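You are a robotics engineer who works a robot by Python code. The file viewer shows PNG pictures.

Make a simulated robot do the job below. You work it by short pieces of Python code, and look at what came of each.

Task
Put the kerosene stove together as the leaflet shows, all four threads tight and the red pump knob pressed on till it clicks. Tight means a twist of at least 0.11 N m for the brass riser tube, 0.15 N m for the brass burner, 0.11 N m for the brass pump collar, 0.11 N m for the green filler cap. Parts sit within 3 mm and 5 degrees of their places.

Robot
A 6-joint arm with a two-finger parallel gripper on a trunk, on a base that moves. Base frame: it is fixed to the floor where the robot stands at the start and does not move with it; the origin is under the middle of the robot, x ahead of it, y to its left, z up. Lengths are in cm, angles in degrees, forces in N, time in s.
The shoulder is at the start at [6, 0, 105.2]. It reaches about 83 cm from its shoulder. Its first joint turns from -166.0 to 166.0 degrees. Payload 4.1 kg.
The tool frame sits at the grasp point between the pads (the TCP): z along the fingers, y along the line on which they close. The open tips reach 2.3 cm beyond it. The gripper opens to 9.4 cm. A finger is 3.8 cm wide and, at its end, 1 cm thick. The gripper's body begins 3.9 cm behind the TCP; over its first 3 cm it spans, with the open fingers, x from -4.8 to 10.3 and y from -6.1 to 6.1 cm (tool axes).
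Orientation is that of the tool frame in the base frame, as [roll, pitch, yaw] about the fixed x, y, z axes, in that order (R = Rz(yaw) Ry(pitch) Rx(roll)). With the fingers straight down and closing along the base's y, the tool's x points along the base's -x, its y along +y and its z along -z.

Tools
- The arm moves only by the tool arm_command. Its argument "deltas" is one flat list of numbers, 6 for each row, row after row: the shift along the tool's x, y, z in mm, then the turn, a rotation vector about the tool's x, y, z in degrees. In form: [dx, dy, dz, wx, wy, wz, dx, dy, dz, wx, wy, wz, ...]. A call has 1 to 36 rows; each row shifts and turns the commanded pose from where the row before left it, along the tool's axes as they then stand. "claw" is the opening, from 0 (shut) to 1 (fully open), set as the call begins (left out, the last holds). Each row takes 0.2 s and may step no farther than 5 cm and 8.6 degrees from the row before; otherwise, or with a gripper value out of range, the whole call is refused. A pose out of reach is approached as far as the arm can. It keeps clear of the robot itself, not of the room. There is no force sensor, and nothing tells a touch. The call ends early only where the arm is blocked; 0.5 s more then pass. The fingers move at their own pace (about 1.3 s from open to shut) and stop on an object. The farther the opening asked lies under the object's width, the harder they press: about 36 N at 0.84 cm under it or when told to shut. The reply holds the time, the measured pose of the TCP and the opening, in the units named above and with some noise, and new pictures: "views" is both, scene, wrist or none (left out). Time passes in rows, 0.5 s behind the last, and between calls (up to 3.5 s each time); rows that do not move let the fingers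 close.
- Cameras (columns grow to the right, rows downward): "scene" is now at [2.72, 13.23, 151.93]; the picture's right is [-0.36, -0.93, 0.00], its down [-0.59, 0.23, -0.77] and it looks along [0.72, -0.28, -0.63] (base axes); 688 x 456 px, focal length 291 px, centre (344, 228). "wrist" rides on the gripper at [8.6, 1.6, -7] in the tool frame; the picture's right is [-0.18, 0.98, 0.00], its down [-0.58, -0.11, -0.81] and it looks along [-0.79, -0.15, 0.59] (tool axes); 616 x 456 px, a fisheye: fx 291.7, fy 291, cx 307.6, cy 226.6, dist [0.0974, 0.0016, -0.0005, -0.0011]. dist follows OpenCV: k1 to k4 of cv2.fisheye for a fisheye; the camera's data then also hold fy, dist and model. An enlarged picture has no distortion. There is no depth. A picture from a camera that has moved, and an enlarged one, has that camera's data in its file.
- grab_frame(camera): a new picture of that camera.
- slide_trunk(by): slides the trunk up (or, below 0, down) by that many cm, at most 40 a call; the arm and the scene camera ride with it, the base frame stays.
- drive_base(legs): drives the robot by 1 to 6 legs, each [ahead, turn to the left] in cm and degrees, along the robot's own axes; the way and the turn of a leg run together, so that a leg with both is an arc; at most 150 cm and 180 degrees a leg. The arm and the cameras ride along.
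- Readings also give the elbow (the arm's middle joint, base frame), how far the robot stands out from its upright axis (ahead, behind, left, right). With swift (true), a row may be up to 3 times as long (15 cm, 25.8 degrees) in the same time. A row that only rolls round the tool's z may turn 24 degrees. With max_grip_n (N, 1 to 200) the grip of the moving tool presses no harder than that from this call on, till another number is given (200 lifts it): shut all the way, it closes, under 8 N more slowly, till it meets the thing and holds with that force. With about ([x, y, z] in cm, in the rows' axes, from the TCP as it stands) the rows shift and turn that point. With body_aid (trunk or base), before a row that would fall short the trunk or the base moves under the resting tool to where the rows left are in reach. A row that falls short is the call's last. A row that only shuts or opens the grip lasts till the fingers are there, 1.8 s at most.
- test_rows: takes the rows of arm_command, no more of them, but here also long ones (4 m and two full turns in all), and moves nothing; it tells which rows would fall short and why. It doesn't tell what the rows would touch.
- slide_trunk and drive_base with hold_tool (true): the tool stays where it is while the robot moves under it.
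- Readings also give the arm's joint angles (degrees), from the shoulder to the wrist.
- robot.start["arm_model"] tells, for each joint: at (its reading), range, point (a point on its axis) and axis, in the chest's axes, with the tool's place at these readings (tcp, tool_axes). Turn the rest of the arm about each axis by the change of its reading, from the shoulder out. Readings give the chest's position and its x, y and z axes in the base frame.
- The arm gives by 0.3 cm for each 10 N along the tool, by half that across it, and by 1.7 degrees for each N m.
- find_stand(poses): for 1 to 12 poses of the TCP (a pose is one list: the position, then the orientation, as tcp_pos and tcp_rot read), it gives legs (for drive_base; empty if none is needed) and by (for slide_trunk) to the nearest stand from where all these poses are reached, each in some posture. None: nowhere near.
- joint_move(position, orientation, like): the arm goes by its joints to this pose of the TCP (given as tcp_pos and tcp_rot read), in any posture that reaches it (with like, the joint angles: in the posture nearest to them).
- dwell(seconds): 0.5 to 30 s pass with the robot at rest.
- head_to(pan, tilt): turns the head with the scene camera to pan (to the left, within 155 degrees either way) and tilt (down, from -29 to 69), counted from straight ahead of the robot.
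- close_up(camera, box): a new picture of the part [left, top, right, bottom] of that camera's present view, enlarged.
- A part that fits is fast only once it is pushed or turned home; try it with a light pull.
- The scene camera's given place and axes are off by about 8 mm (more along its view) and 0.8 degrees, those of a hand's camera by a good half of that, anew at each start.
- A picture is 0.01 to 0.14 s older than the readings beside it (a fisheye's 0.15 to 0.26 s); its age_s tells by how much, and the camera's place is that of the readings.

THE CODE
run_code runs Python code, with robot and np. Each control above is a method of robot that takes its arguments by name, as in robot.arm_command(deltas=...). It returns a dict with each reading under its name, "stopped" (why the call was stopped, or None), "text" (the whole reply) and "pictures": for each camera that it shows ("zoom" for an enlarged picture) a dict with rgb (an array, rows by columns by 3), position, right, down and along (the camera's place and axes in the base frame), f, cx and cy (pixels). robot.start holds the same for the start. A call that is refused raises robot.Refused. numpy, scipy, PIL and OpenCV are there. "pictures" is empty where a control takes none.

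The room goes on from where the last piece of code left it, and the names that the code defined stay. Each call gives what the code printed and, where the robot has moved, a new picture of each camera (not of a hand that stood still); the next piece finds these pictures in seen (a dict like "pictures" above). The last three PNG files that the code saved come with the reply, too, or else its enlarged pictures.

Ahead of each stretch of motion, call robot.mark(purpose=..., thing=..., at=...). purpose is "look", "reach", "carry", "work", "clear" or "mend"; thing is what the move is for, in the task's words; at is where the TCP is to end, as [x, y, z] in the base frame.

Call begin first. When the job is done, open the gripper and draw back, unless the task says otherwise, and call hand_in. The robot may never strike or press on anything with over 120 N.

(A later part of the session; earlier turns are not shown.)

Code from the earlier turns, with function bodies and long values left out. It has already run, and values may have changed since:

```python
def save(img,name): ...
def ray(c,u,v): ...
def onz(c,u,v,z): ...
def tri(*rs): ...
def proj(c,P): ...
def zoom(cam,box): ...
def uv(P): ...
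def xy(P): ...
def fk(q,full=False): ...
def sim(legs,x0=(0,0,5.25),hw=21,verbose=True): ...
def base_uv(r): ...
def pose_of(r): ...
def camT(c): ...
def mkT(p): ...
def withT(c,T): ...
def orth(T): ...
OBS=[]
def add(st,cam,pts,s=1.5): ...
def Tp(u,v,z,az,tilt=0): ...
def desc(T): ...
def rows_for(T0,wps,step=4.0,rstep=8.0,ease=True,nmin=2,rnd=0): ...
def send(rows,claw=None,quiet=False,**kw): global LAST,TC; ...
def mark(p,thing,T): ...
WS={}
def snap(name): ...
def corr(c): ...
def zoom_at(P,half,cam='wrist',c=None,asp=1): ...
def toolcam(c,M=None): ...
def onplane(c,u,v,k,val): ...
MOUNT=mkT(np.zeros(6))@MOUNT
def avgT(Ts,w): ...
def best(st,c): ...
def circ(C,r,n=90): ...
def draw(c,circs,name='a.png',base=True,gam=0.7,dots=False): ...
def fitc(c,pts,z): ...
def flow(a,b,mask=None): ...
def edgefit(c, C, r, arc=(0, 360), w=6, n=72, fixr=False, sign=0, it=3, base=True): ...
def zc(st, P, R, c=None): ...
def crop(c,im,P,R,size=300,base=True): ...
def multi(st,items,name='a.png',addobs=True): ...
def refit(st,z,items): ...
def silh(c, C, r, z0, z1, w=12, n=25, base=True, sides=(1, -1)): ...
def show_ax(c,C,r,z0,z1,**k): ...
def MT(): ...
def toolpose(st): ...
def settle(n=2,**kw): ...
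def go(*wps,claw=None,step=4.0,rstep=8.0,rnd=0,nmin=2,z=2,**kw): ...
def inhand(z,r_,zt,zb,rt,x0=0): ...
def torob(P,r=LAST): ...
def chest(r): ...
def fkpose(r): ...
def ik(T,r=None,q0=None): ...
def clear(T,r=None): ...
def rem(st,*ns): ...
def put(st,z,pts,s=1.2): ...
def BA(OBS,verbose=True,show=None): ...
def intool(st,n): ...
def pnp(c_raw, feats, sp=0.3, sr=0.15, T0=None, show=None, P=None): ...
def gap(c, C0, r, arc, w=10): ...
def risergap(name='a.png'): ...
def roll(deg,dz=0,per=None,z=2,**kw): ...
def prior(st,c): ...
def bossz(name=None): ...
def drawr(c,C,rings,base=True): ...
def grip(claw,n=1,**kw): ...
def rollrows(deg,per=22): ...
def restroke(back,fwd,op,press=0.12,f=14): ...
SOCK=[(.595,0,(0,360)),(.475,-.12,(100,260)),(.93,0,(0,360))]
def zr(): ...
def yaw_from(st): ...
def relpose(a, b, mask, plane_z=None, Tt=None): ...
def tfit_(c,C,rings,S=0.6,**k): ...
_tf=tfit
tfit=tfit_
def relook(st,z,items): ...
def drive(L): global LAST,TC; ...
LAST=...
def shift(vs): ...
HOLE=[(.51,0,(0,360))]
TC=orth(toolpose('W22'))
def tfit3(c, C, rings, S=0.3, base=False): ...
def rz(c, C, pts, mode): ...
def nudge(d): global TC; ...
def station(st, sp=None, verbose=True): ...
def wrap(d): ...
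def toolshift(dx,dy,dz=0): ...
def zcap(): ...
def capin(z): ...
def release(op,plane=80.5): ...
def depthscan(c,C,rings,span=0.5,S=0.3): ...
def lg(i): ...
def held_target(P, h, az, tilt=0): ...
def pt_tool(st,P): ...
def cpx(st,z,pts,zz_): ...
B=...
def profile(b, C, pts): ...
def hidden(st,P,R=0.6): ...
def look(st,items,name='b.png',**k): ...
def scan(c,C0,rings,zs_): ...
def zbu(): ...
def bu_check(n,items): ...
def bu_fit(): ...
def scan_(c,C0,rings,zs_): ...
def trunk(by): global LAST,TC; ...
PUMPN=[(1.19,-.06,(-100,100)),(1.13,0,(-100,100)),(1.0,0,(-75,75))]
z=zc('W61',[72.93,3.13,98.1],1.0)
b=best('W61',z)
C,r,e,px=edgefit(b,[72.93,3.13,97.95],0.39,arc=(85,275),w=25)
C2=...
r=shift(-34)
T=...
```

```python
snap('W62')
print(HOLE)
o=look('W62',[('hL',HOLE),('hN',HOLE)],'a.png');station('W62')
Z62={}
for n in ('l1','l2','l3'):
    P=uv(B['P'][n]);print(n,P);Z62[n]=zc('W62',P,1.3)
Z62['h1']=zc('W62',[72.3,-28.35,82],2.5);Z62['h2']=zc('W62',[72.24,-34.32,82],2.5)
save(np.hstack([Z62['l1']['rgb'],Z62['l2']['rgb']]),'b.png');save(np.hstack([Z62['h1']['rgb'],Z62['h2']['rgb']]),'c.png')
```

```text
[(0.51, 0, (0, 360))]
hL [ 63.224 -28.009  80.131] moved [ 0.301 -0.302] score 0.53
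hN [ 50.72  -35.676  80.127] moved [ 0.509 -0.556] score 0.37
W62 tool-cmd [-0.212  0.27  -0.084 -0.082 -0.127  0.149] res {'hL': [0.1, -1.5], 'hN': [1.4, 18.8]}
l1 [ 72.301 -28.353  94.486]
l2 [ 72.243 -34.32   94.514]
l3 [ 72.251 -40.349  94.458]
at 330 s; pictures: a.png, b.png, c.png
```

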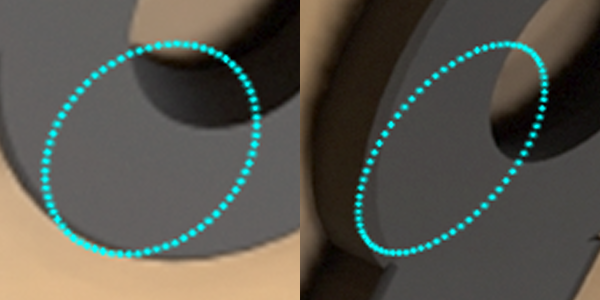

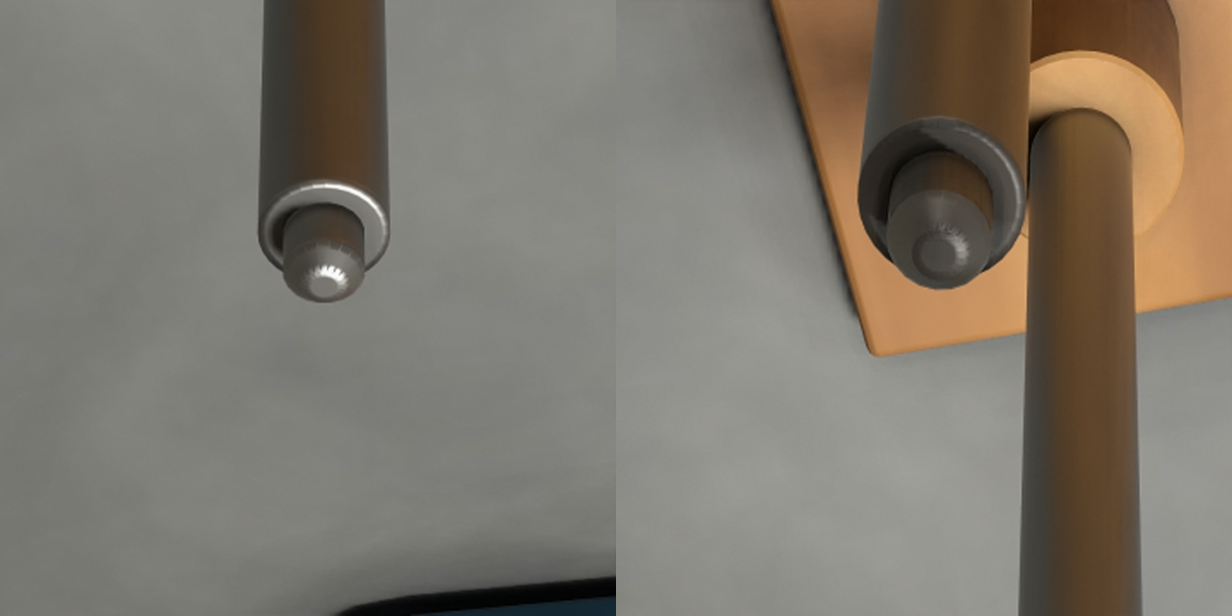

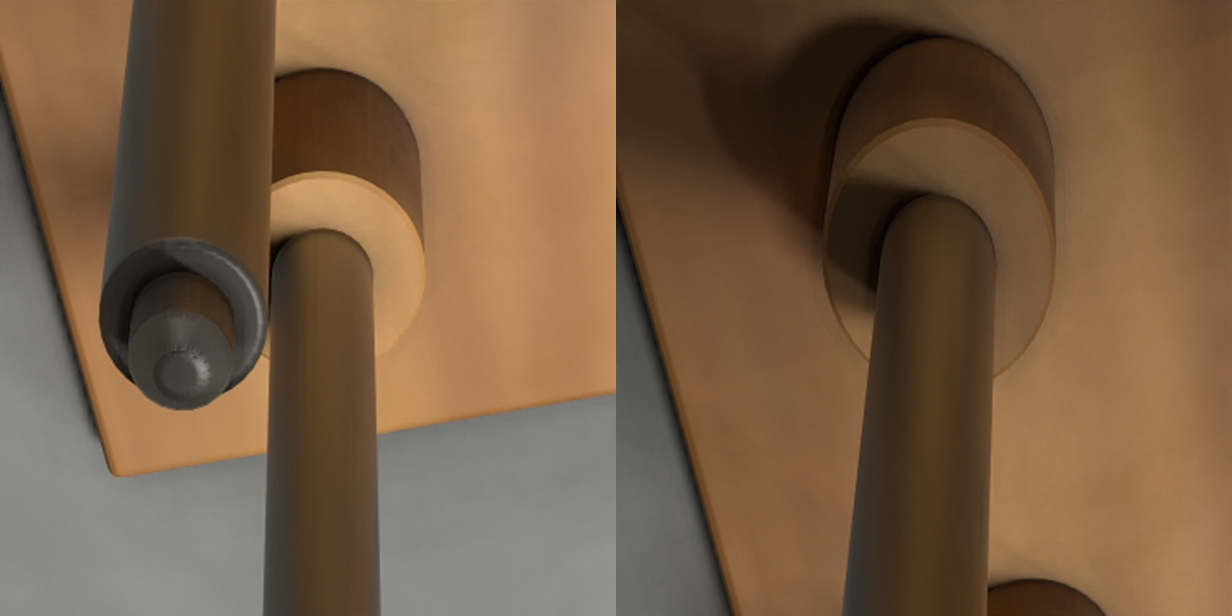

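```python
rem('W62','hL','hN');B['CP'].pop('W62',None)
tiles=[]
for n in ('hL','hN'):
    P=uv(B['P'][n]);z=zc('W62',P,2.5);b=best('W62',z)
    C,sc,px=_tf(b,P,HOLE,S=1.2);print(n,C,C-P,sc);tiles.append(drawr(b,C,HOLE));Z62[n]=z
save(np.hstack(tiles),'a.png')
for n,px in (('l1',(323,287)),('l2',(938-616,256))):
    b=best('W62',Z62[n]);P=uv(B['P'][n]);print(n,uv(onz(b,*px,P[2]))-P)
print([ (o[0],o[2]) for o in OBS if o[2] in('hL','hN','hR','l1','l2','l3')])
```

```text
hL [ 62.833 -28.572  80.131] [-0.09  -0.865  0.   ] 1.2897272735546847
hN [ 50.071 -36.02   80.127] [-0.14 -0.9   0.  ] 1.1901950990893566
l1 [ 0.016 -0.629  0.   ]
l2 [ 0.034 -0.778  0.   ]
[('S0', 'l1'), ('S0', 'l2'), ('S0', 'l3'), ('S0', 'hN'), ('S0', 'hL'), ('S0', 'hR'), ('S1', 'l1'), ('S1', 'l2'), ('S1', 'l3'), ('S1', 'hN'), ('S1', 'hL'), ('S1', 'hR'), ('S3', 'hR'), ('S3', 'l1'), ('S3', 'l2'), ('S3', 'l3'), ('S4', 'hR'), ('S4', 'hN'), ('W3', 'l3'), ('W3', 'l2'), ('W3', 'l1'), ('W1', 'l1'), ('W1', 'l2'), ('W1', 'l3'), ('W1', 'hN'), ('W4', 'l3'), ('W5', 'hR'), ('W5', 'hL'), ('W5', 'l1'), ('W5', 'l2'), ('W6', 'hR'), ('W6', 'hL'), ('W4', 'hR'), ('W4', 'hL'), ('W4', 'hN'), ('W3', 'hR'), ('W3', 'hL'), ('W3', 'hN'), ('W0', 'hR'), ('W0', 'hL'), ('W0', 'hN'), ('W7', 'hR'), ('W20', 'l1'), ('W20', 'l2'), ('W20', 'l3'), ('W21', 'l1'), ('W21', 'l2'), ('W21', 'l3'), ('W21', 'hL'), ('W22', 'hN'), ('W22', 'hL'), ('W22', 'l1'), ('W25', 'hN'), ('W34', 'hR'), ('W34', 'hN'), ('W34', 'hL'), ('W35', 'hR'), ('W36', 'hN'), ('W40', 'hN'), ('W54', 'hR'), ('W54', 'hN'), ('W54', 'hL'), ('W55', 'hR'), ('W55', 'hL'), ('W56', 'hR'), ('W56', 'hN')]
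at 330 s; pictures: a.png
```

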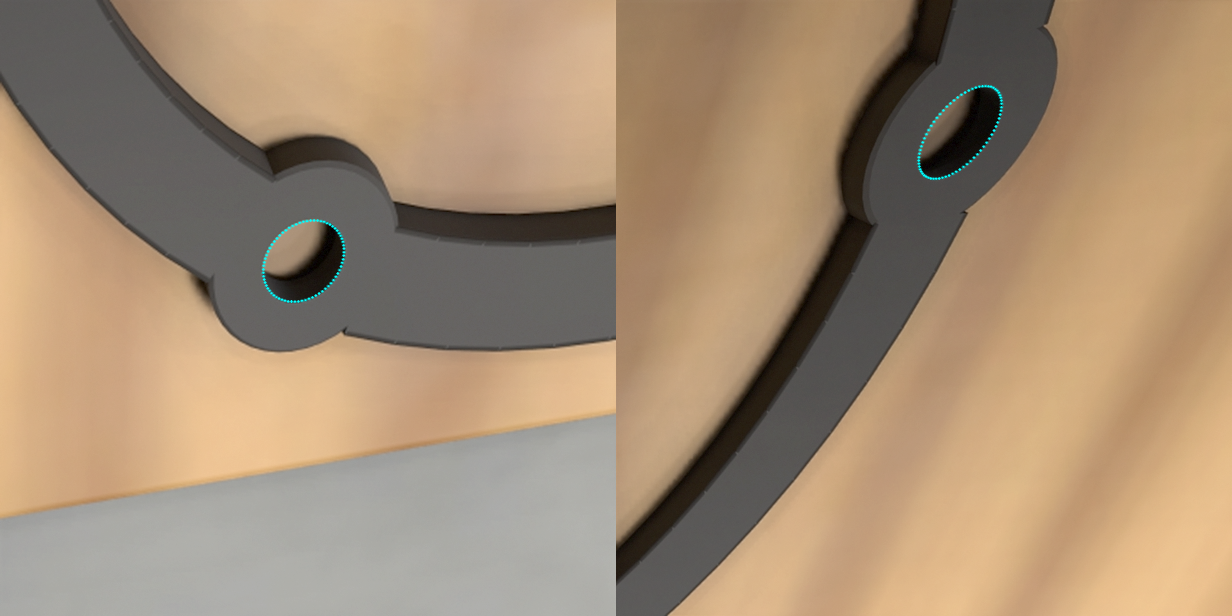

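```python
c0=WS['W62']['cam'];snap('W63');c1=WS['W63']['cam']
print(c0.get('age_s'),c1.get('age_s'),uv(c0['position']),uv(c1['position']),uv((TC@MOUNT)[:3,3]),uv((pose_of(LAST)@MOUNT)[:3,3]))
for n in ('hL','hN'):
    P=uv(B['P'][n]);z=zc('W63',P,2.5);b=best('W63',z)
    C,sc,px=_tf(b,P,HOLE,S=1.2);print(n,C,C-P,sc,uv(z['position']))
print(np.abs(c0['rgb'].astype(float)-c1['rgb']).mean())
```

```text
0.227 0.227 [ 69.713 -43.935 111.16 ] [ 69.713 -43.935 111.16 ] [ 69.617 -44.004 111.48 ] [ 69.562 -43.928 111.212]
hL [ 62.833 -28.572  80.131] [-0.09  -0.865  0.   ] 1.2873103925773486 [ 69.713 -43.935 111.16 ]
hN [ 50.071 -36.02   80.127] [-0.14 -0.9   0.  ] 1.191220512379612 [ 69.713 -43.935 111.16 ]
1.3068407287157287
at 330 s; pictures: 665_zoom.png, 666_zoom.png
```

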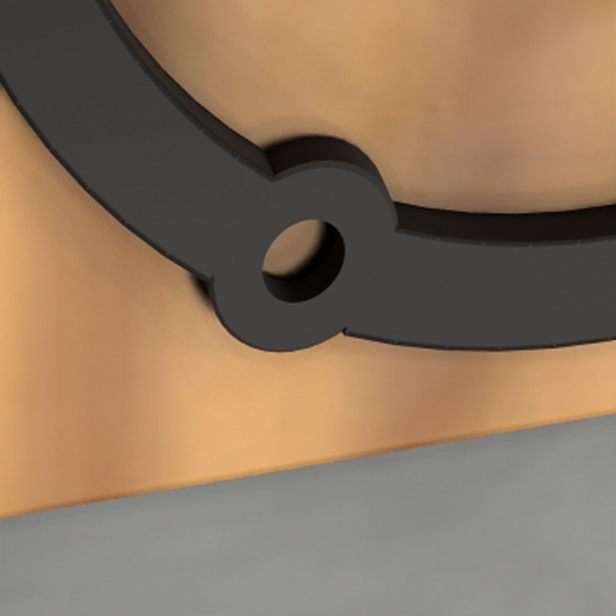

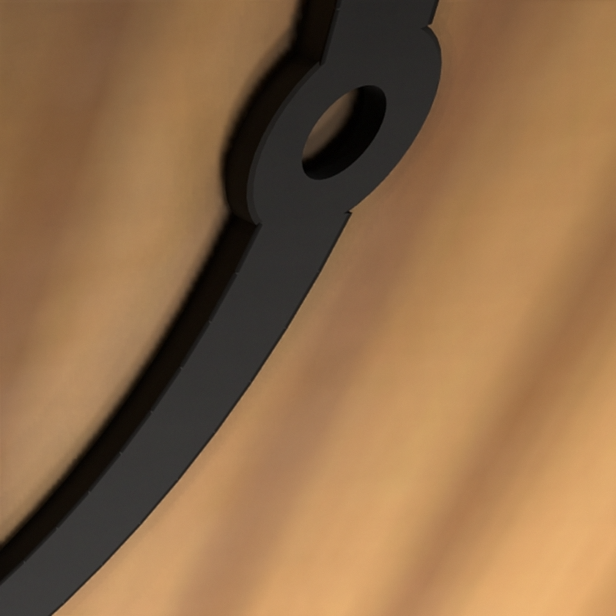

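```python
WS['W62']['loose']=True;WS.pop('W63')
for n,px in (('l1',(323,287)),('l2',(322,256))): put('W62',Z62[n],{n:px},3)
for n in ('hL','hN'):
    b=best('W62',Z62[n]);C,sc,px=_tf(b,uv(B['P'][n]),HOLE,S=1.2);put('W62',Z62[n],{n:px},1.0)
T=Tp(64.06,-60.13,86.0,-60)
go(Tp(67.5,-50,101,-75),Tp(64.3,-59.3,91,-62),T,step=4.2,rnd=2,z=3)
snap('W64')
o=look('W64',[('collar',[(.465,0,(0,360))]),('knob',[(1.5,0,(90,270))]),('rodh',[(1.76,0,(-100,100))]),('hR',HOLE)],'a.png');station('W64');print(intool('W64','collar'))
z=zc('W64',uv(B['P']['collar']),2.6);save(z['rgb'],'b.png')
```

```text
t 332.8 cmd [ 64.06 -60.13  86.   -60.    -0.    -0.  ] meas-cmd [-0.25  -0.004 -0.17  -0.15  -0.236  0.21 ] open 5.23 q [113.8, 75.9, 0.0, 49.5, 0.1, 54.8, -144.6] trunk 0.0
["joints allow a turn about the tool's z of: [310.0, -20.0]"]
hR hidden
collar [ 64.028 -60.009  80.764] moved [-0.036  0.125] score 2.00
knob [ 72.587 -51.155  81.803] moved [0.055 0.21 ] score 1.00
rodh [ 72.302 -46.102  80.83 ] moved [0.043 0.221] score 1.17
W64 tool-cmd [-0.107 -0.012 -0.242 -0.111 -0.112  0.079] res {'collar': [-0.4, -0.5], 'knob': [0.6, -0.1], 'rodh': [-0.1, 0.6]}
[ 0.059 -0.105  4.994]
at 333 s; pictures: scene, wrist, a.png, b.png
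```

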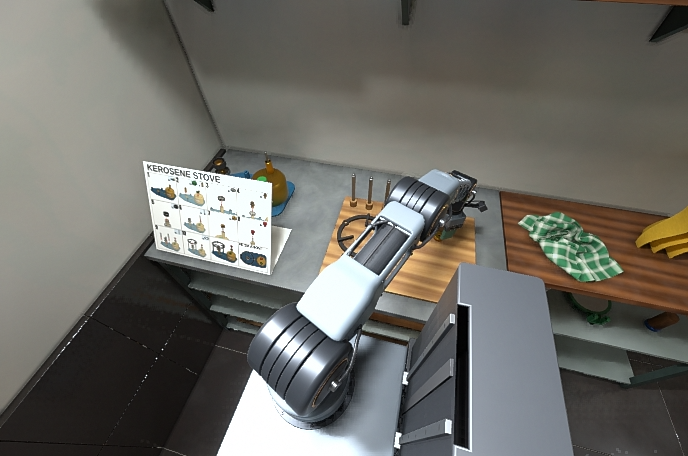

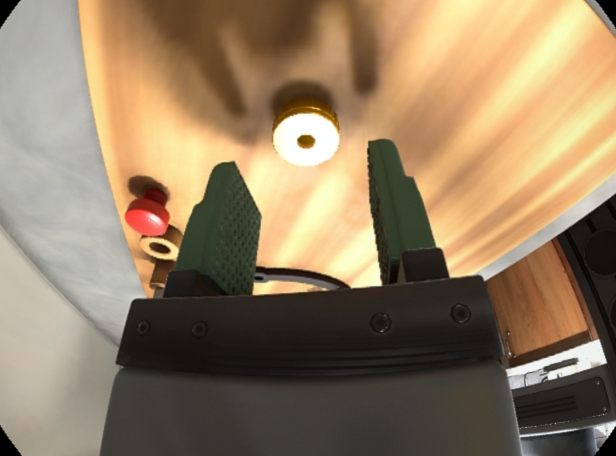

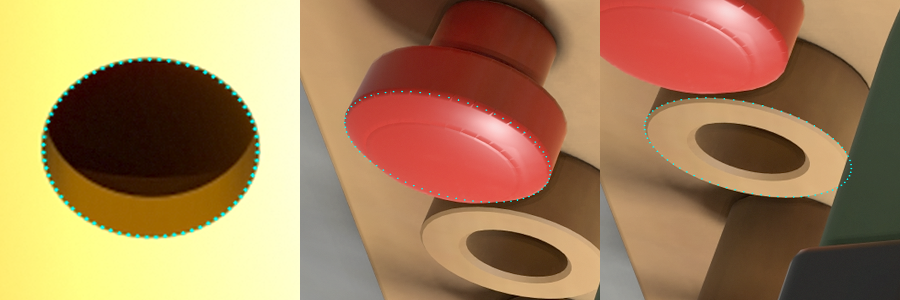

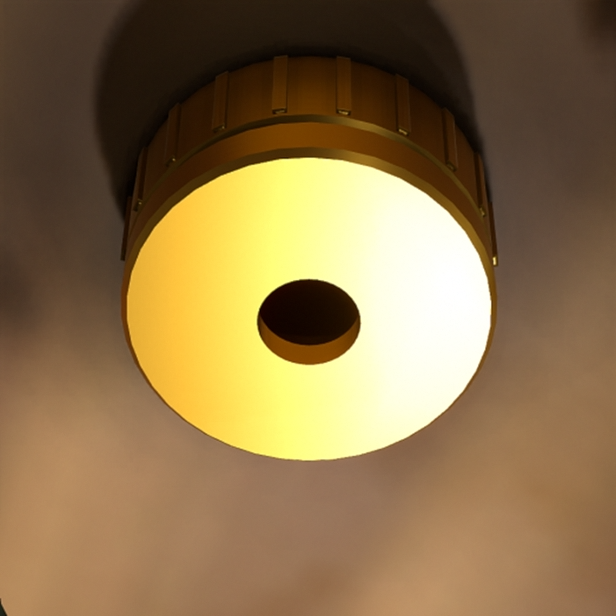

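```python
Zk64=zc('W64',[72.53,-51.365,81],2.6)
h=intool('W64','collar')
T=toolshift(h[0],h[1],3.88)
go(toolshift(h[0],h[1],2.0),T,step=1.3,z=1)
grip(0,n=1,max_grip_n=15)
snap('W65');z=zoom('wrist',[255,140,365,250]);tc=toolcam(z)
C=scan(tc,[0,0,1.1],[(.465,0,(0,360)),(1.62,0,(-60,60))],[0.9,1.0,1.1,1.2,1.3])
save(np.hstack([drawr(tc,C,[(.465,0,0),(1.62,0,0)],base=False),Zk64['rgb']]),'a.png')
```

```text
t 334.1 cmd [ 64.18  -60.129  82.12  -60.     -0.     -0.   ] meas-cmd [ 0.096  0.279 -0.3   -0.15  -0.236  0.21 ] open 5.23 q [113.4, 83.0, 0.0, 42.8, 0.1, 54.6, -144.2] trunk 0.0
["joints allow a turn about the tool's z of: [310.0, -20.0]"]
t 335.7 cmd [ 64.18  -60.129  82.12  -60.     -0.     -0.   ] meas-cmd [ 0.13   0.232 -0.25  -0.15  -0.236  0.21 ] open 3.37 q [113.5, 83.0, 0.0, 42.5, 0.1, 54.7, -144.3] trunk 0.0
["joints allow a turn about the tool's z of: [310.0, -20.0]"]
   [0.206 0.01  0.9  ] 1.273
   [ 0.098 -0.012  1.   ] 1.196
   [-0.014 -0.033  1.1  ] 1.03
   [-0.129 -0.04   1.2  ] 0.907
   [-0.239 -0.056  1.3  ] 0.818
at 336 s; pictures: scene, wrist, a.png
```

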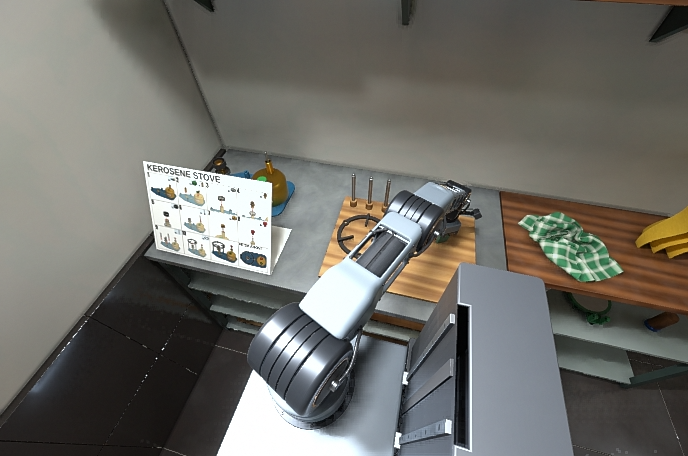

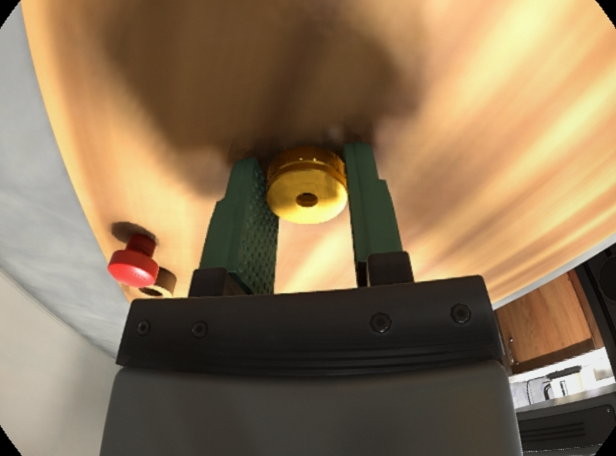

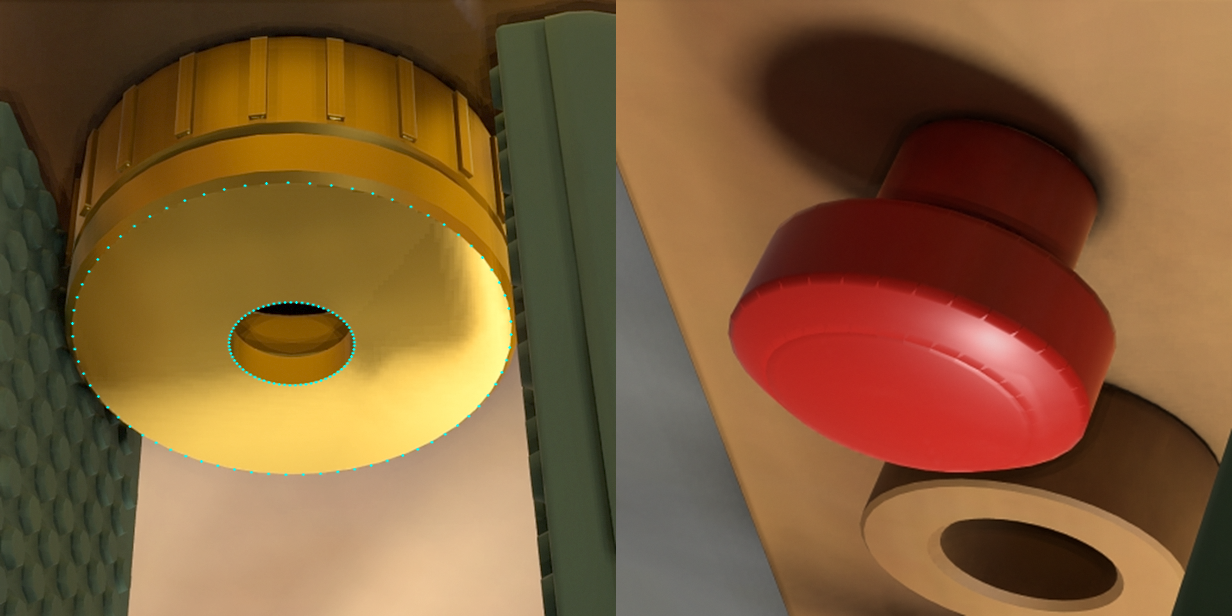

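```python
b=best('W64',WS['W64']['cam']);print(edgefit(b,uv(B['P']['collar']),1.62,w=4))
for zz in (0.95,1.0,1.05,1.1):
    C=scan(tc,[0.05,0,1.05],[(.465,0,(0,360))],[zz]);print(edgefit(tc,C,0.465,w=4,base=False)[:3],edgefit(tc,C,1.63,arc=[(-60,60),(120,240)],w=8,base=False)[:3])
o=look('W65',[('knob',[(1.5,0,(90,270))]),('rodh',[(1.76,0,(-100,100))])],'a.png');station('W65');print(intool('W65','collar'))
```

```text
(array([ 64.093, -60.18 ,  80.764]), np.float64(1.6495873073520575), 0.20571677407741754, array([305.795, 140.865]))
   [ 0.151 -0.001  0.95 ] 1.484
(array([ 0.153, -0.   ,  0.95 ]), np.float64(0.46482949984261573), 0.14422792821870195) (array([ 0.157, -0.002,  0.95 ]), np.float64(1.6265663944827915), 0.21388674491205273)
   [ 0.096 -0.012  1.   ] 1.466
(array([ 0.097, -0.011,  1.   ]), np.float64(0.46785752510845724), 0.14512874354746672) (array([ 0.101, -0.012,  1.   ]), np.float64(1.6366370083238342), 0.19132775849626588)
   [ 0.041 -0.022  1.05 ] 1.4
(array([ 0.041, -0.023,  1.05 ]), np.float64(0.4708208849756076), 0.0875385595729999) (array([ 0.045, -0.024,  1.05 ]), np.float64(1.6469707552792692), 0.20631495042890108)
   [-0.016 -0.034  1.1  ] 1.29
(array([-0.015, -0.034,  1.1  ]), np.float64(0.47372817262512484), 0.15369743377942613) (array([-0.011, -0.034,  1.1  ]), np.float64(1.6570031809534296), 0.18709733678544443)
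rodh hidden
knob [ 72.642 -50.791  81.803] moved [0.11  0.574] score 0.59
W65 tool-cmd [ 0.172  0.058 -0.364 -0.143 -0.187  0.048] res {'knob': [-0.0, -0.6]}
[-0.086  0.28   0.993]
at 336 s; pictures: a.png
```

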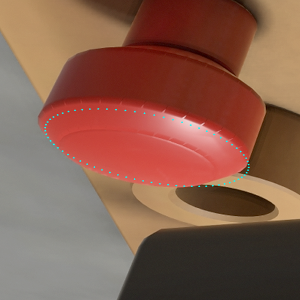

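```python
rem('W65','knob');B['CP'].pop('W65',None)
HC=np.array([0.03,-0.025,1.06]);COL=[(.47,0,(0,360)),(1.648,0,[(-60,60),(120,240)])]
mark('carry','brass pump collar',Tp(72.93,3.13,95.9,-8))
go(toolshift(0,0,-4),Tp(65.5,-56,98,-48),Tp(69,-45,104,-28),Tp(71.6,-34.3,104.5,-10),step=4.5,rnd=2,z=0)
r=shift(0)
```

```text
t 338.4 cmd [ 71.6 -34.3 104.5 -10.   -0.   -0. ] meas-cmd [-0.296  0.362 -0.48  -0.05   0.162 -0.232] open 3.37 q [88.2, 61.3, 0.0, 45.0, -0.1, 73.5, -169.1] trunk 0.0
["joints allow a turn about the tool's z of: [340.0, 0.0]"]
legs [[np.float64(1.0), np.float64(0.42)], [33.6, 0]] from 8.73 -40.6 88.82 to u 9.19
None base [ 8.796 -6.543] [ 9.01  -6.473] 89.65 89.34
TC [ 71.653   0.601 104.5    -9.789  -0.     -0.   ] meas-TC [-0.036  0.095 -0.34  -0.061  0.197 -0.034] [88.3, 61.2, 0.0, 45.2, -0.1, 73.4, -169.1]
chest z [0.0001, -0.0007, 1.0]
at 341 s; pictures: scene, wrist
```

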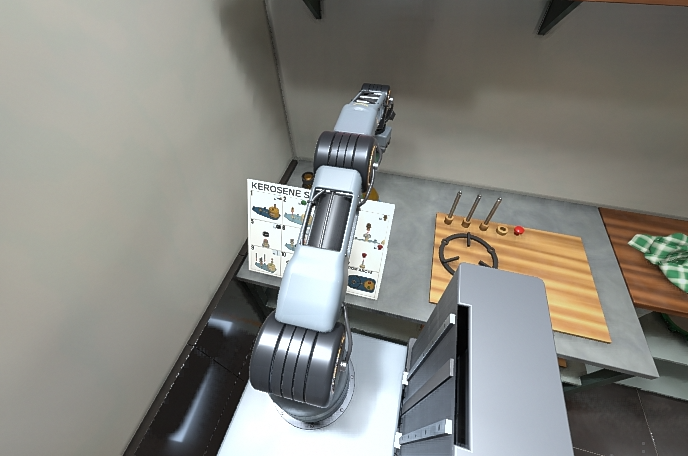

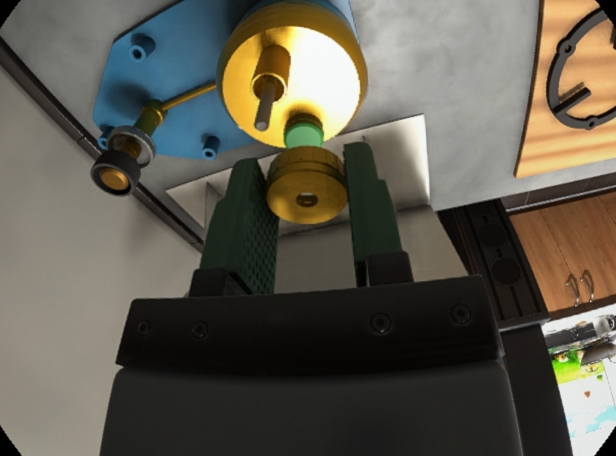

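```python
T=Tp(72.90,3.10,103.8,-10)
go(T,step=1.6,z=3)
snap('W66')
o=look('W66',[('pump',PUMPN),('sN',SOCK),('sF',SOCK),('hL',HOLE)],'a.png');station('W66');print(intool('W66','pump'),intool('W66','rodtop'))
z=zoom('wrist',[255,70,365,240]);tc=toolcam(z)
C=scan(tc,HC,COL,[1.0,1.06,1.12])
p=intool('W66','pump');rt=intool('W66','rodtop')
save(draw(tc,[(C,.47),(C,1.648),(p,1.13),(rt+[0,0,.17],.39)],None,base=False),'b.png')
```

```text
t 342.4 cmd [ 72.9   3.1 103.8 -10.   -0.   -0. ] meas-cmd [ 0.072  0.111 -0.3    0.25   0.197 -0.034] open 3.37 q [86.0, 66.7, 0.0, 36.0, -0.1, 77.1, -166.9] trunk 0.0
["joints allow a turn about the tool's z of: [340.0, 0.0]"]
pump [72.894  3.129 93.953] moved [-0.033 -0.005] score 1.45
sN [62.738 18.066 82.276] moved [-0.086  0.045] score 1.01
sF [77.525 17.502 82.251] moved [-0.076  0.024] score 0.84
hL [ 62.86  -27.788  80.131] moved [-0.064 -0.081] score 1.51
W66 tool-cmd [ 0.048  0.08  -0.31   0.11   0.248 -0.09 ] res {'pump': [0.0, 1.2], 'sN': [1.5, -0.4], 'sF': [-0.8, -1.7], 'hL': [-0.9, -0.5]}
[-0.056  0.042  9.537] [-0.033  0.025  5.37 ]
   [ 0.108 -0.019  1.   ] 1.055
   [ 0.042 -0.032  1.06 ] 1.113
   [-0.021 -0.044  1.12 ] 1.09
at 342 s; pictures: scene, wrist, a.png, b.png
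```

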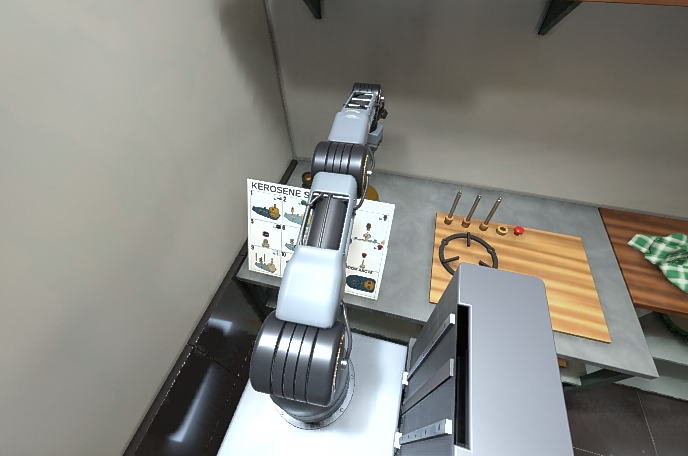

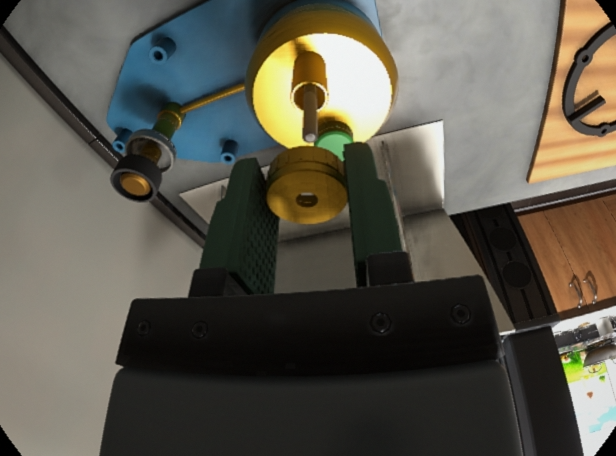

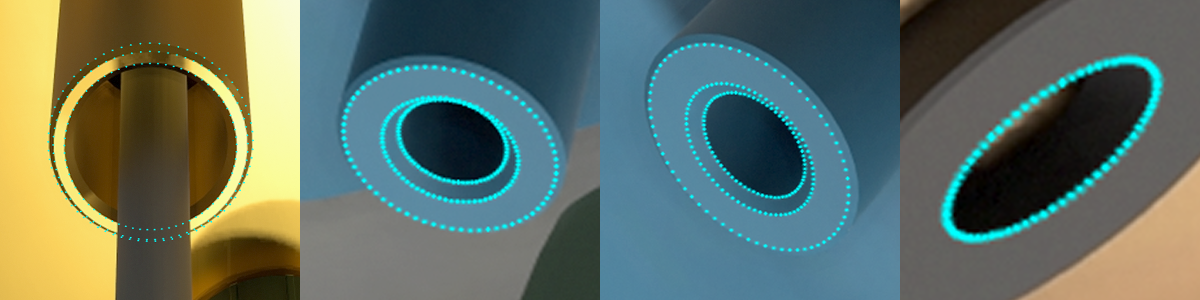

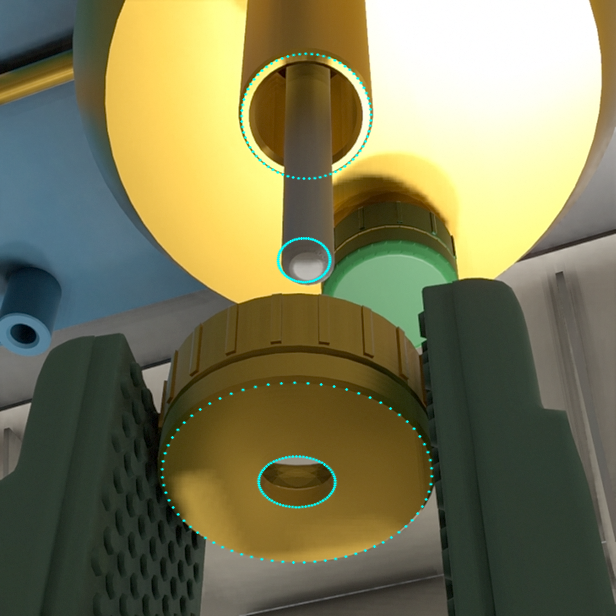

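```python
T1=toolshift(-0.08,0.075,3.4);T2=toolshift(-0.08,0.075,5.0)
rows=np.vstack([rows_for(TC,[toolshift(-0.08,0.075,1.0),T1],step=1.2,ease=False),np.tile([0,0,4,0,0,0],(4,1)),np.zeros((2,6))])
send(rows)
snap('W67');z=zoom('wrist',[255,90,365,240]);save(z['rgb'],'b.png')
o=look('W67',[('pump',PUMPN),('sN',SOCK),('sF',SOCK),('hL',HOLE)],'a.png');station('W67');print(intool('W67','pump'),intool('W67','rodtop'))
```

```text
t 344.4 cmd [ 72.808   3.04   98.8   -10.     -0.     -0.   ] meas-cmd [ 0.081  0.203 -0.37   0.25   0.197 -0.034] open 3.37 q [86.1, 70.1, 0.0, 38.1, -0.1, 71.6, -166.9] trunk 0.0
["joints allow a turn about the tool's z of: [340.0, 0.0]"]
hL out of view
pump [72.806  3.237 93.953] moved [-0.121  0.103] score 0.69
sN [62.617 18.274 82.276] moved [-0.208  0.253] score 1.01
sF [77.516 17.72  82.251] moved [-0.085  0.241] score 0.72
W67 tool-cmd [ 0.087  0.037 -0.411  0.131  0.178 -0.214] res {'pump': [-0.6, 1.0], 'sN': [0.6, -1.1], 'sF': [0.6, -1.3]}
[ 0.006 -0.075  4.436] [ 0.025 -0.082  0.269]
at 344 s; pictures: scene, wrist, b.png, a.png
```

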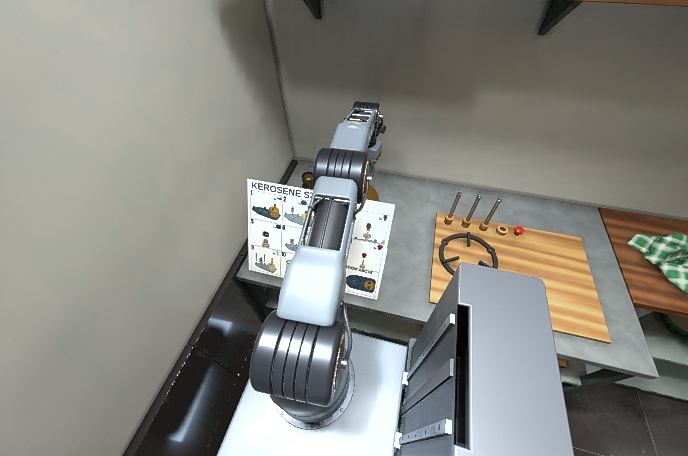

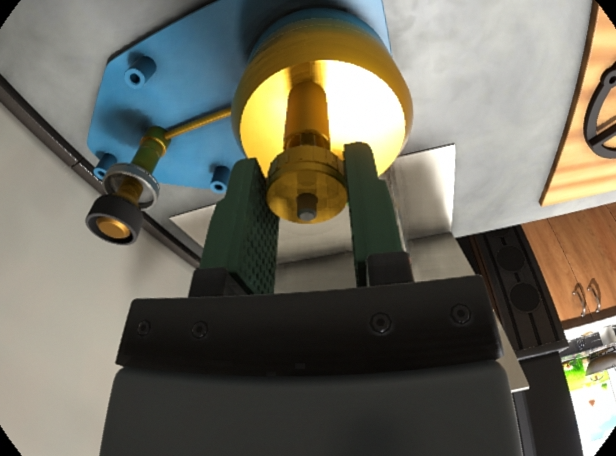

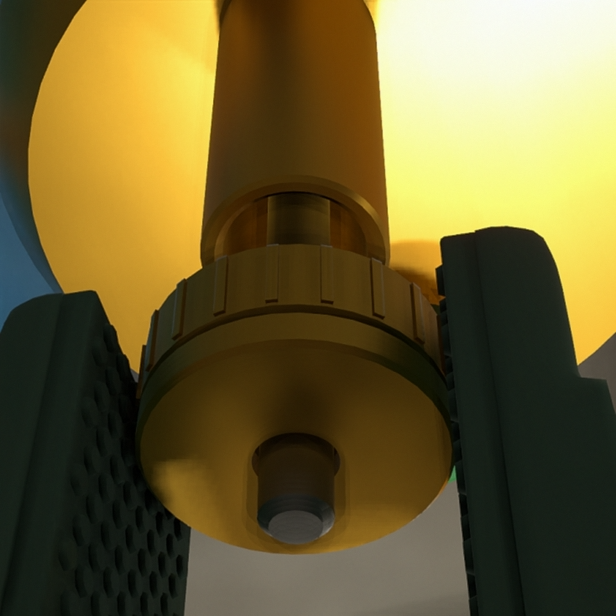

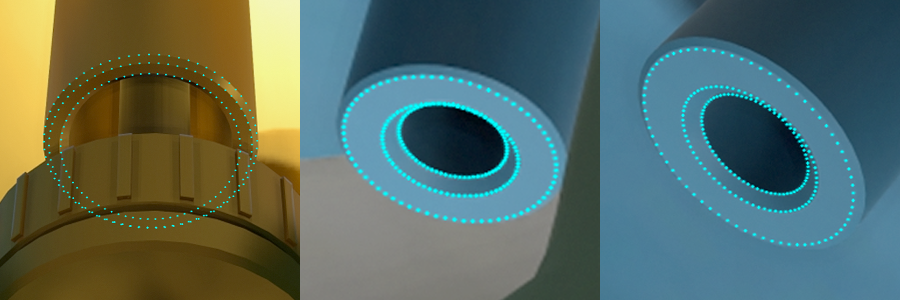

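```python
rows=np.vstack([rows_for(TC,[toolshift(-0.02,-0.03,1.5)],step=0.75,ease=False),np.tile([0,0,3,0,0,0],(4,1)),np.zeros((2,6))])
send(rows)
snap('W68');WS['W68']['contact']=True;z=zoom('wrist',[255,110,365,270]);save(z['rgb'],'b.png')
def rodtop_tool(z0):
    z=zoom('wrist',[275,170,335,270]);tc=toolcam(z)
    return z,tc
o=look('W68',[('sN',SOCK),('sF',SOCK),('sL',SOCK)],'a.png');station('W68');print(intool('W68','pump'),intool('W68','rodtop'))
print(scan(toolcam(z),HC,[(1.648,0,(-70,70))],[1.06]))
```

```text
t 346.3 cmd [ 72.794   3.073  96.1   -10.     -0.     -0.   ] meas-cmd [ 0.051 -0.005 -0.16   0.25   0.197 -0.034] open 3.37 q [86.1, 72.5, 0.0, 38.0, -0.1, 69.4, -166.9] trunk 0.0
["joints allow a turn about the tool's z of: [340.0, 0.0]"]
sN hidden
sF [77.575 17.493 82.251] moved [-0.026  0.015] score 0.82
sL [70.686 30.498 82.277] moved [-0.002  0.001] score 0.86
W68 tool-cmd [ 0.111  0.048 -0.221  0.282  0.195 -0.063] res {'sF': [-0.2, -0.3], 'sL': [0.3, 0.4]}
[ 0.013 -0.017  1.926] [ 0.032 -0.035 -2.241]
   [0.173 0.006 1.06 ] 0.711
[0.173 0.006 1.06 ]
at 346 s; pictures: scene, wrist, b.png, a.png
```

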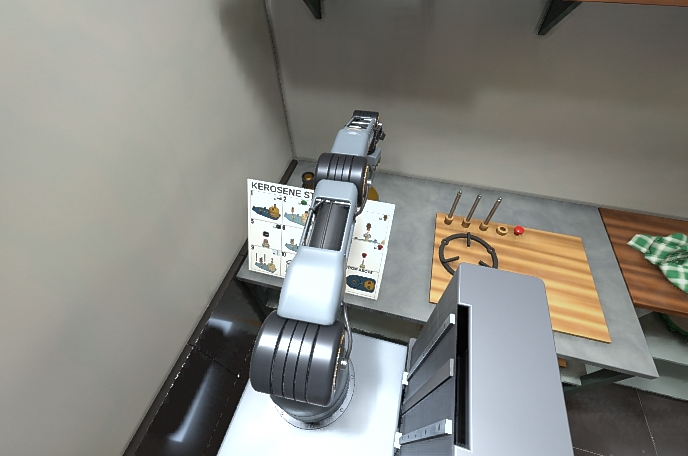

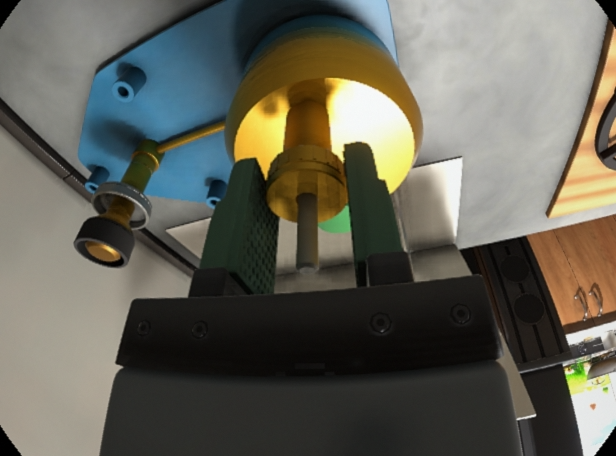

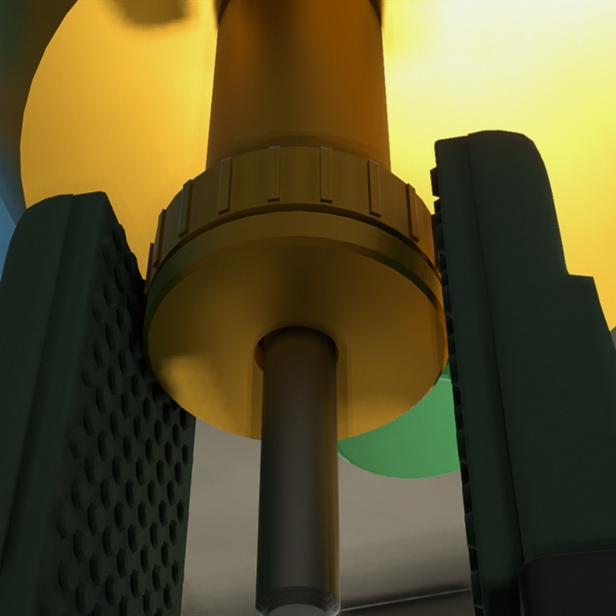

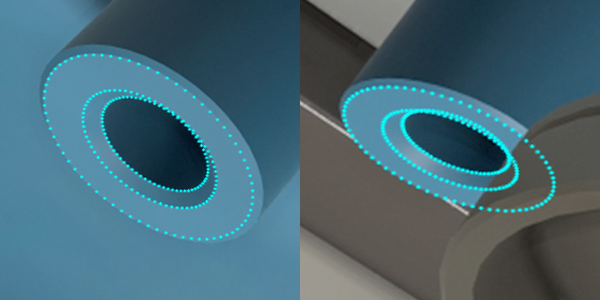

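```python
def stroke(deg,dz0=0.0,dz1=0.0,per=22.5):
    s=np.sign(deg);mid=deg-s*16;n=int(np.ceil(abs(mid)/per));rows=np.zeros((n+2,6));rows[:,5]=mid/n;rows[0,5]=rows[-1,5]=8*s;rows[0,2]=dz0*10;rows[-1,2]=dz1*10
    return rows
def collar_state(st):
    snap(st);WS[st]['contact']=True;z=zoom('wrist',[245,110,375,285]);tc=toolcam(z)
    # rod top (shoulder ring) and collar top in the tool frame
    return z,tc
mark('work','brass pump collar',TC)
send(np.vstack([stroke(334,0.05,0.05),np.zeros((2,6))]))
z68=z;z,tc=collar_state('W69');save(np.hstack([z68['rgb'],z['rgb']]),'b.png')
o=look('W69',[('sN',SOCK),('sF',SOCK),('sL',SOCK)],'a.png');station('W69');print(intool('W69','pump'))
```

```text
t 350.2 cmd [72.794  3.073 96.    16.    -0.    -0.   ] meas-cmd [ 0.02   0.002 -0.31  -0.35  -0.015 -0.316] open 3.37 q [86.0, 73.0, 0.0, 37.2, -0.3, 69.8, 167.7] trunk 0.0
["joints allow a turn about the tool's z of: [0.0, -340.0]"]
sF out of view
sN [63.028 18.112 82.276] moved [0.203 0.091] score 1.05
sL [71.029 30.456 82.277] moved [ 0.341 -0.041] score 1.12
W69 tool-cmd [-0.131 -0.01  -0.339 -0.168  0.087 -0.266] res {'sN': [0.5, -1.7], 'sL': [-0.6, 4.0]}
[ 0.273 -0.004  1.708]
at 350 s; pictures: scene, wrist, b.png, a.png
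```

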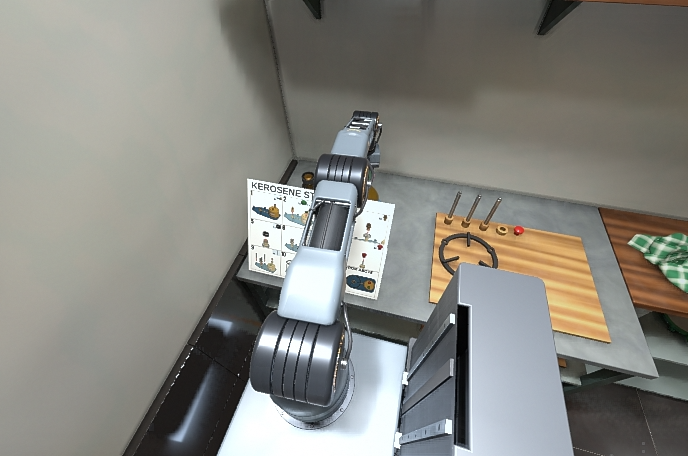

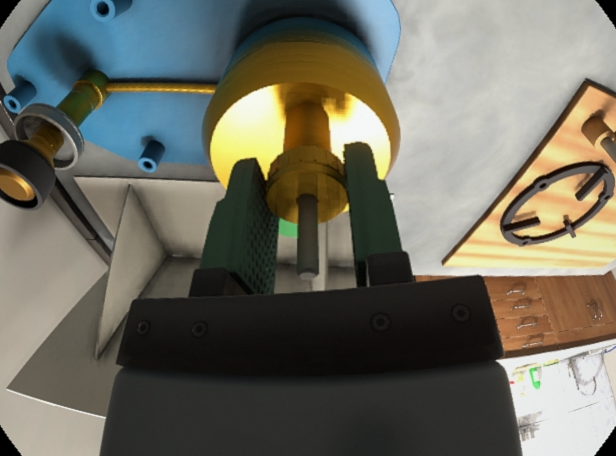

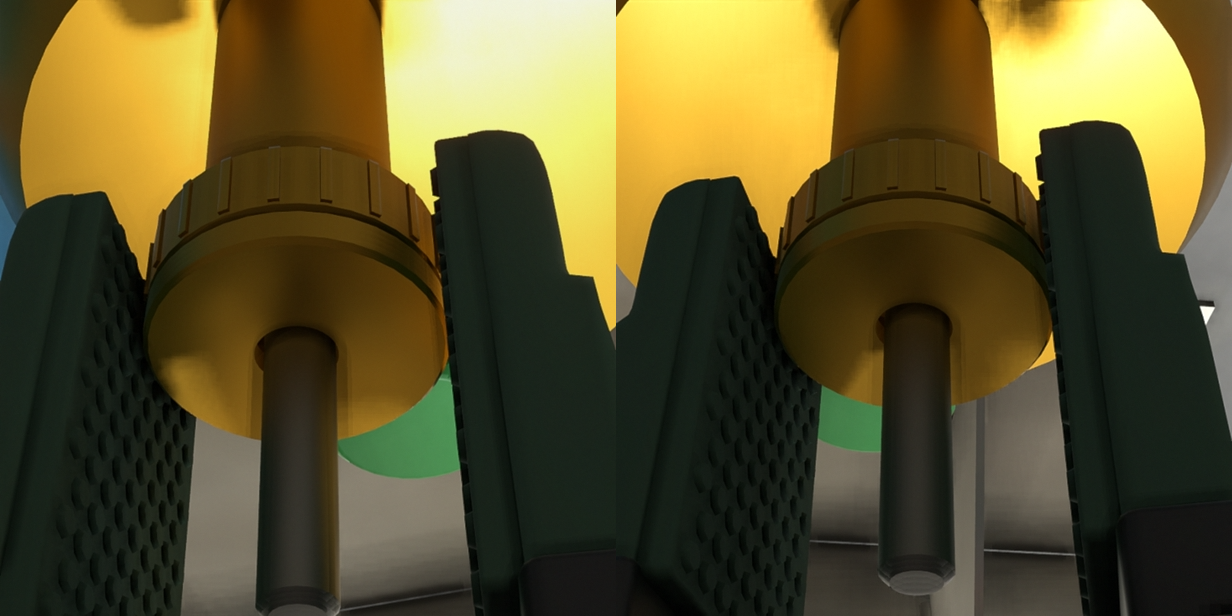

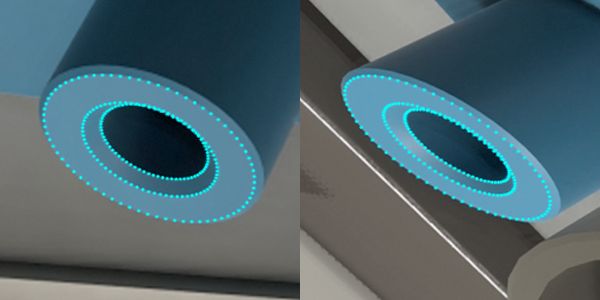

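```python
rem('W69','sL')
def rodz(tc,z0):
    best_=[]
    for zz in np.arange(z0-.5,z0+.5,.1):
        C,sc,_=_tf(tc,[0.04,0,zz],[(0.40,0.17,[(-75,75)]),(0.25,0,(0,360))],0.1,base=False);best_.append((sc,C))
    sc,C=max(best_,key=lambda x:x[0]);o=tc['position'];return (o+(C-o)*(0.04-o[0])/(C[0]-o[0])).round(3),round(sc,2)
print(rodz(toolcam(z68),-2.25),rodz(tc,-2.45))
def rewind(op,deg=334):
    grip(op/9.4,n=1,quiet=True);return send(np.vstack([stroke(-deg),np.zeros((1,6))]),quiet=True)
r=rewind(4.7);print(desc(TC),r['joint angles'],r['opening'])
z,tc=collar_state('W70');print(rodz(tc,-2.45),scan(tc,HC,COL,[1.0,1.06,1.12]));save(z['rgb'],'b.png')
```

```text
(array([ 0.04 , -0.002, -2.176]), np.float64(0.47)) (array([ 0.04 ,  0.039, -2.391]), np.float64(0.71))
["joints allow a turn about the tool's z of: [0.0, -340.0]"]
["joints allow a turn about the tool's z of: [340.0, 0.0]"]
[ 72.794   3.073  96.    -10.     -0.     -0.   ] [86.1, 72.9, 0.0, 37.6, -0.1, 69.3, -166.9] 4.77
   [-0.09  -0.082  1.   ] 0.677
   [-0.157 -0.095  1.06 ] 0.647
   [-0.225 -0.107  1.12 ] 0.593
(array([ 0.04 , -0.016, -2.517]), np.float64(0.67)) [-0.09  -0.082  1.   ]
at 355 s; pictures: scene, wrist, b.png
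```

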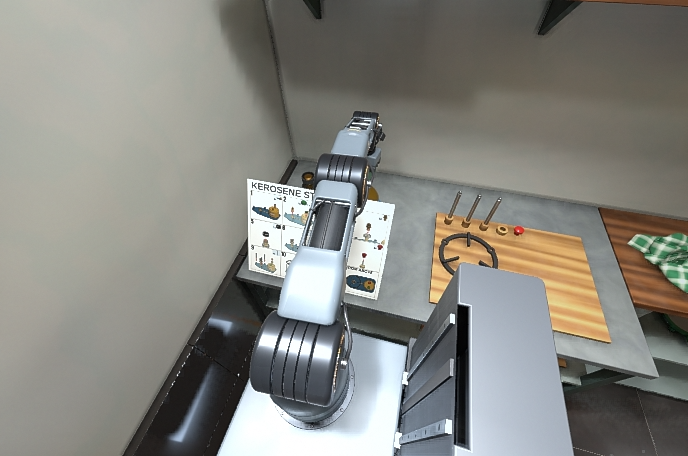

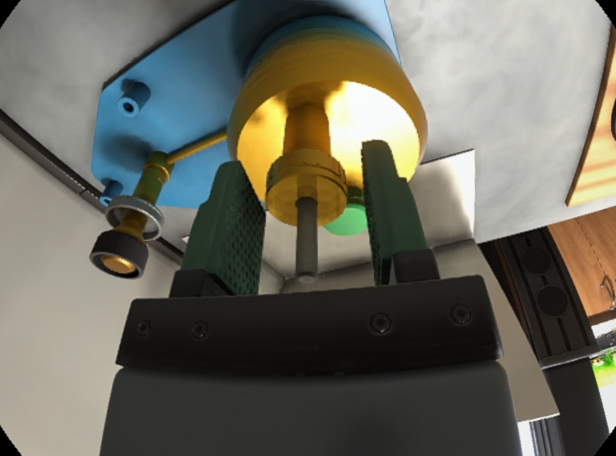

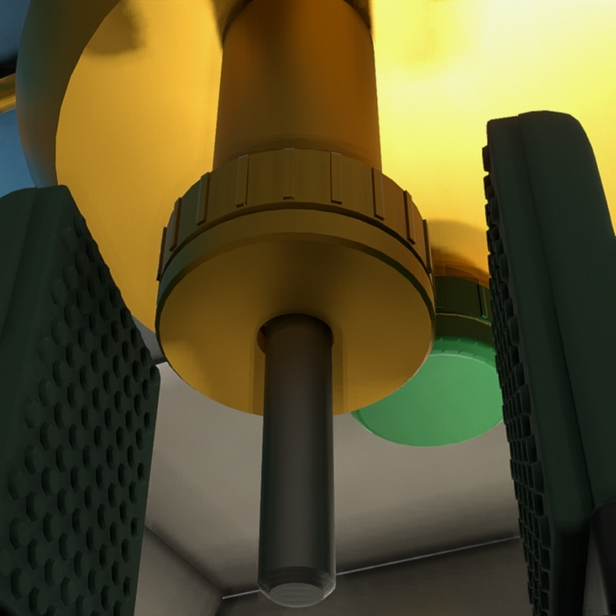

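```python
grip(0,n=1,max_grip_n=15);za,tca=collar_state('W71')
send(np.vstack([stroke(334,0.08,0.07),np.zeros((2,6))]))
z,tc=collar_state('W72');print(rodz(tca,-2.5),rodz(tc,-2.7));save(np.hstack([za['rgb'],z['rgb']]),'b.png')
```

```text
t 356.1 cmd [ 72.794   3.073  96.    -10.     -0.     -0.   ] meas-cmd [ 0.141  0.114 -0.34   0.05   0.081 -0.116] open 3.28 q [86.1, 73.2, 0.0, 37.1, -0.1, 69.7, -166.7] trunk 0.0
["joints allow a turn about the tool's z of: [340.0, 0.0]"]
t 360.0 cmd [72.794  3.073 95.85  16.    -0.    -0.   ] meas-cmd [ 0.046  0.165 -0.37  -0.15   0.467 -0.179] open 3.22 q [86.0, 72.8, 0.0, 37.9, -0.2, 68.8, 167.6] trunk 0.0
["joints allow a turn about the tool's z of: [0.0, -340.0]"]
(array([ 0.04 ,  0.031, -2.534]), np.float64(0.63)) (array([ 0.04 ,  0.067, -2.718]), np.float64(0.54))
at 360 s; pictures: scene, wrist, b.png
```

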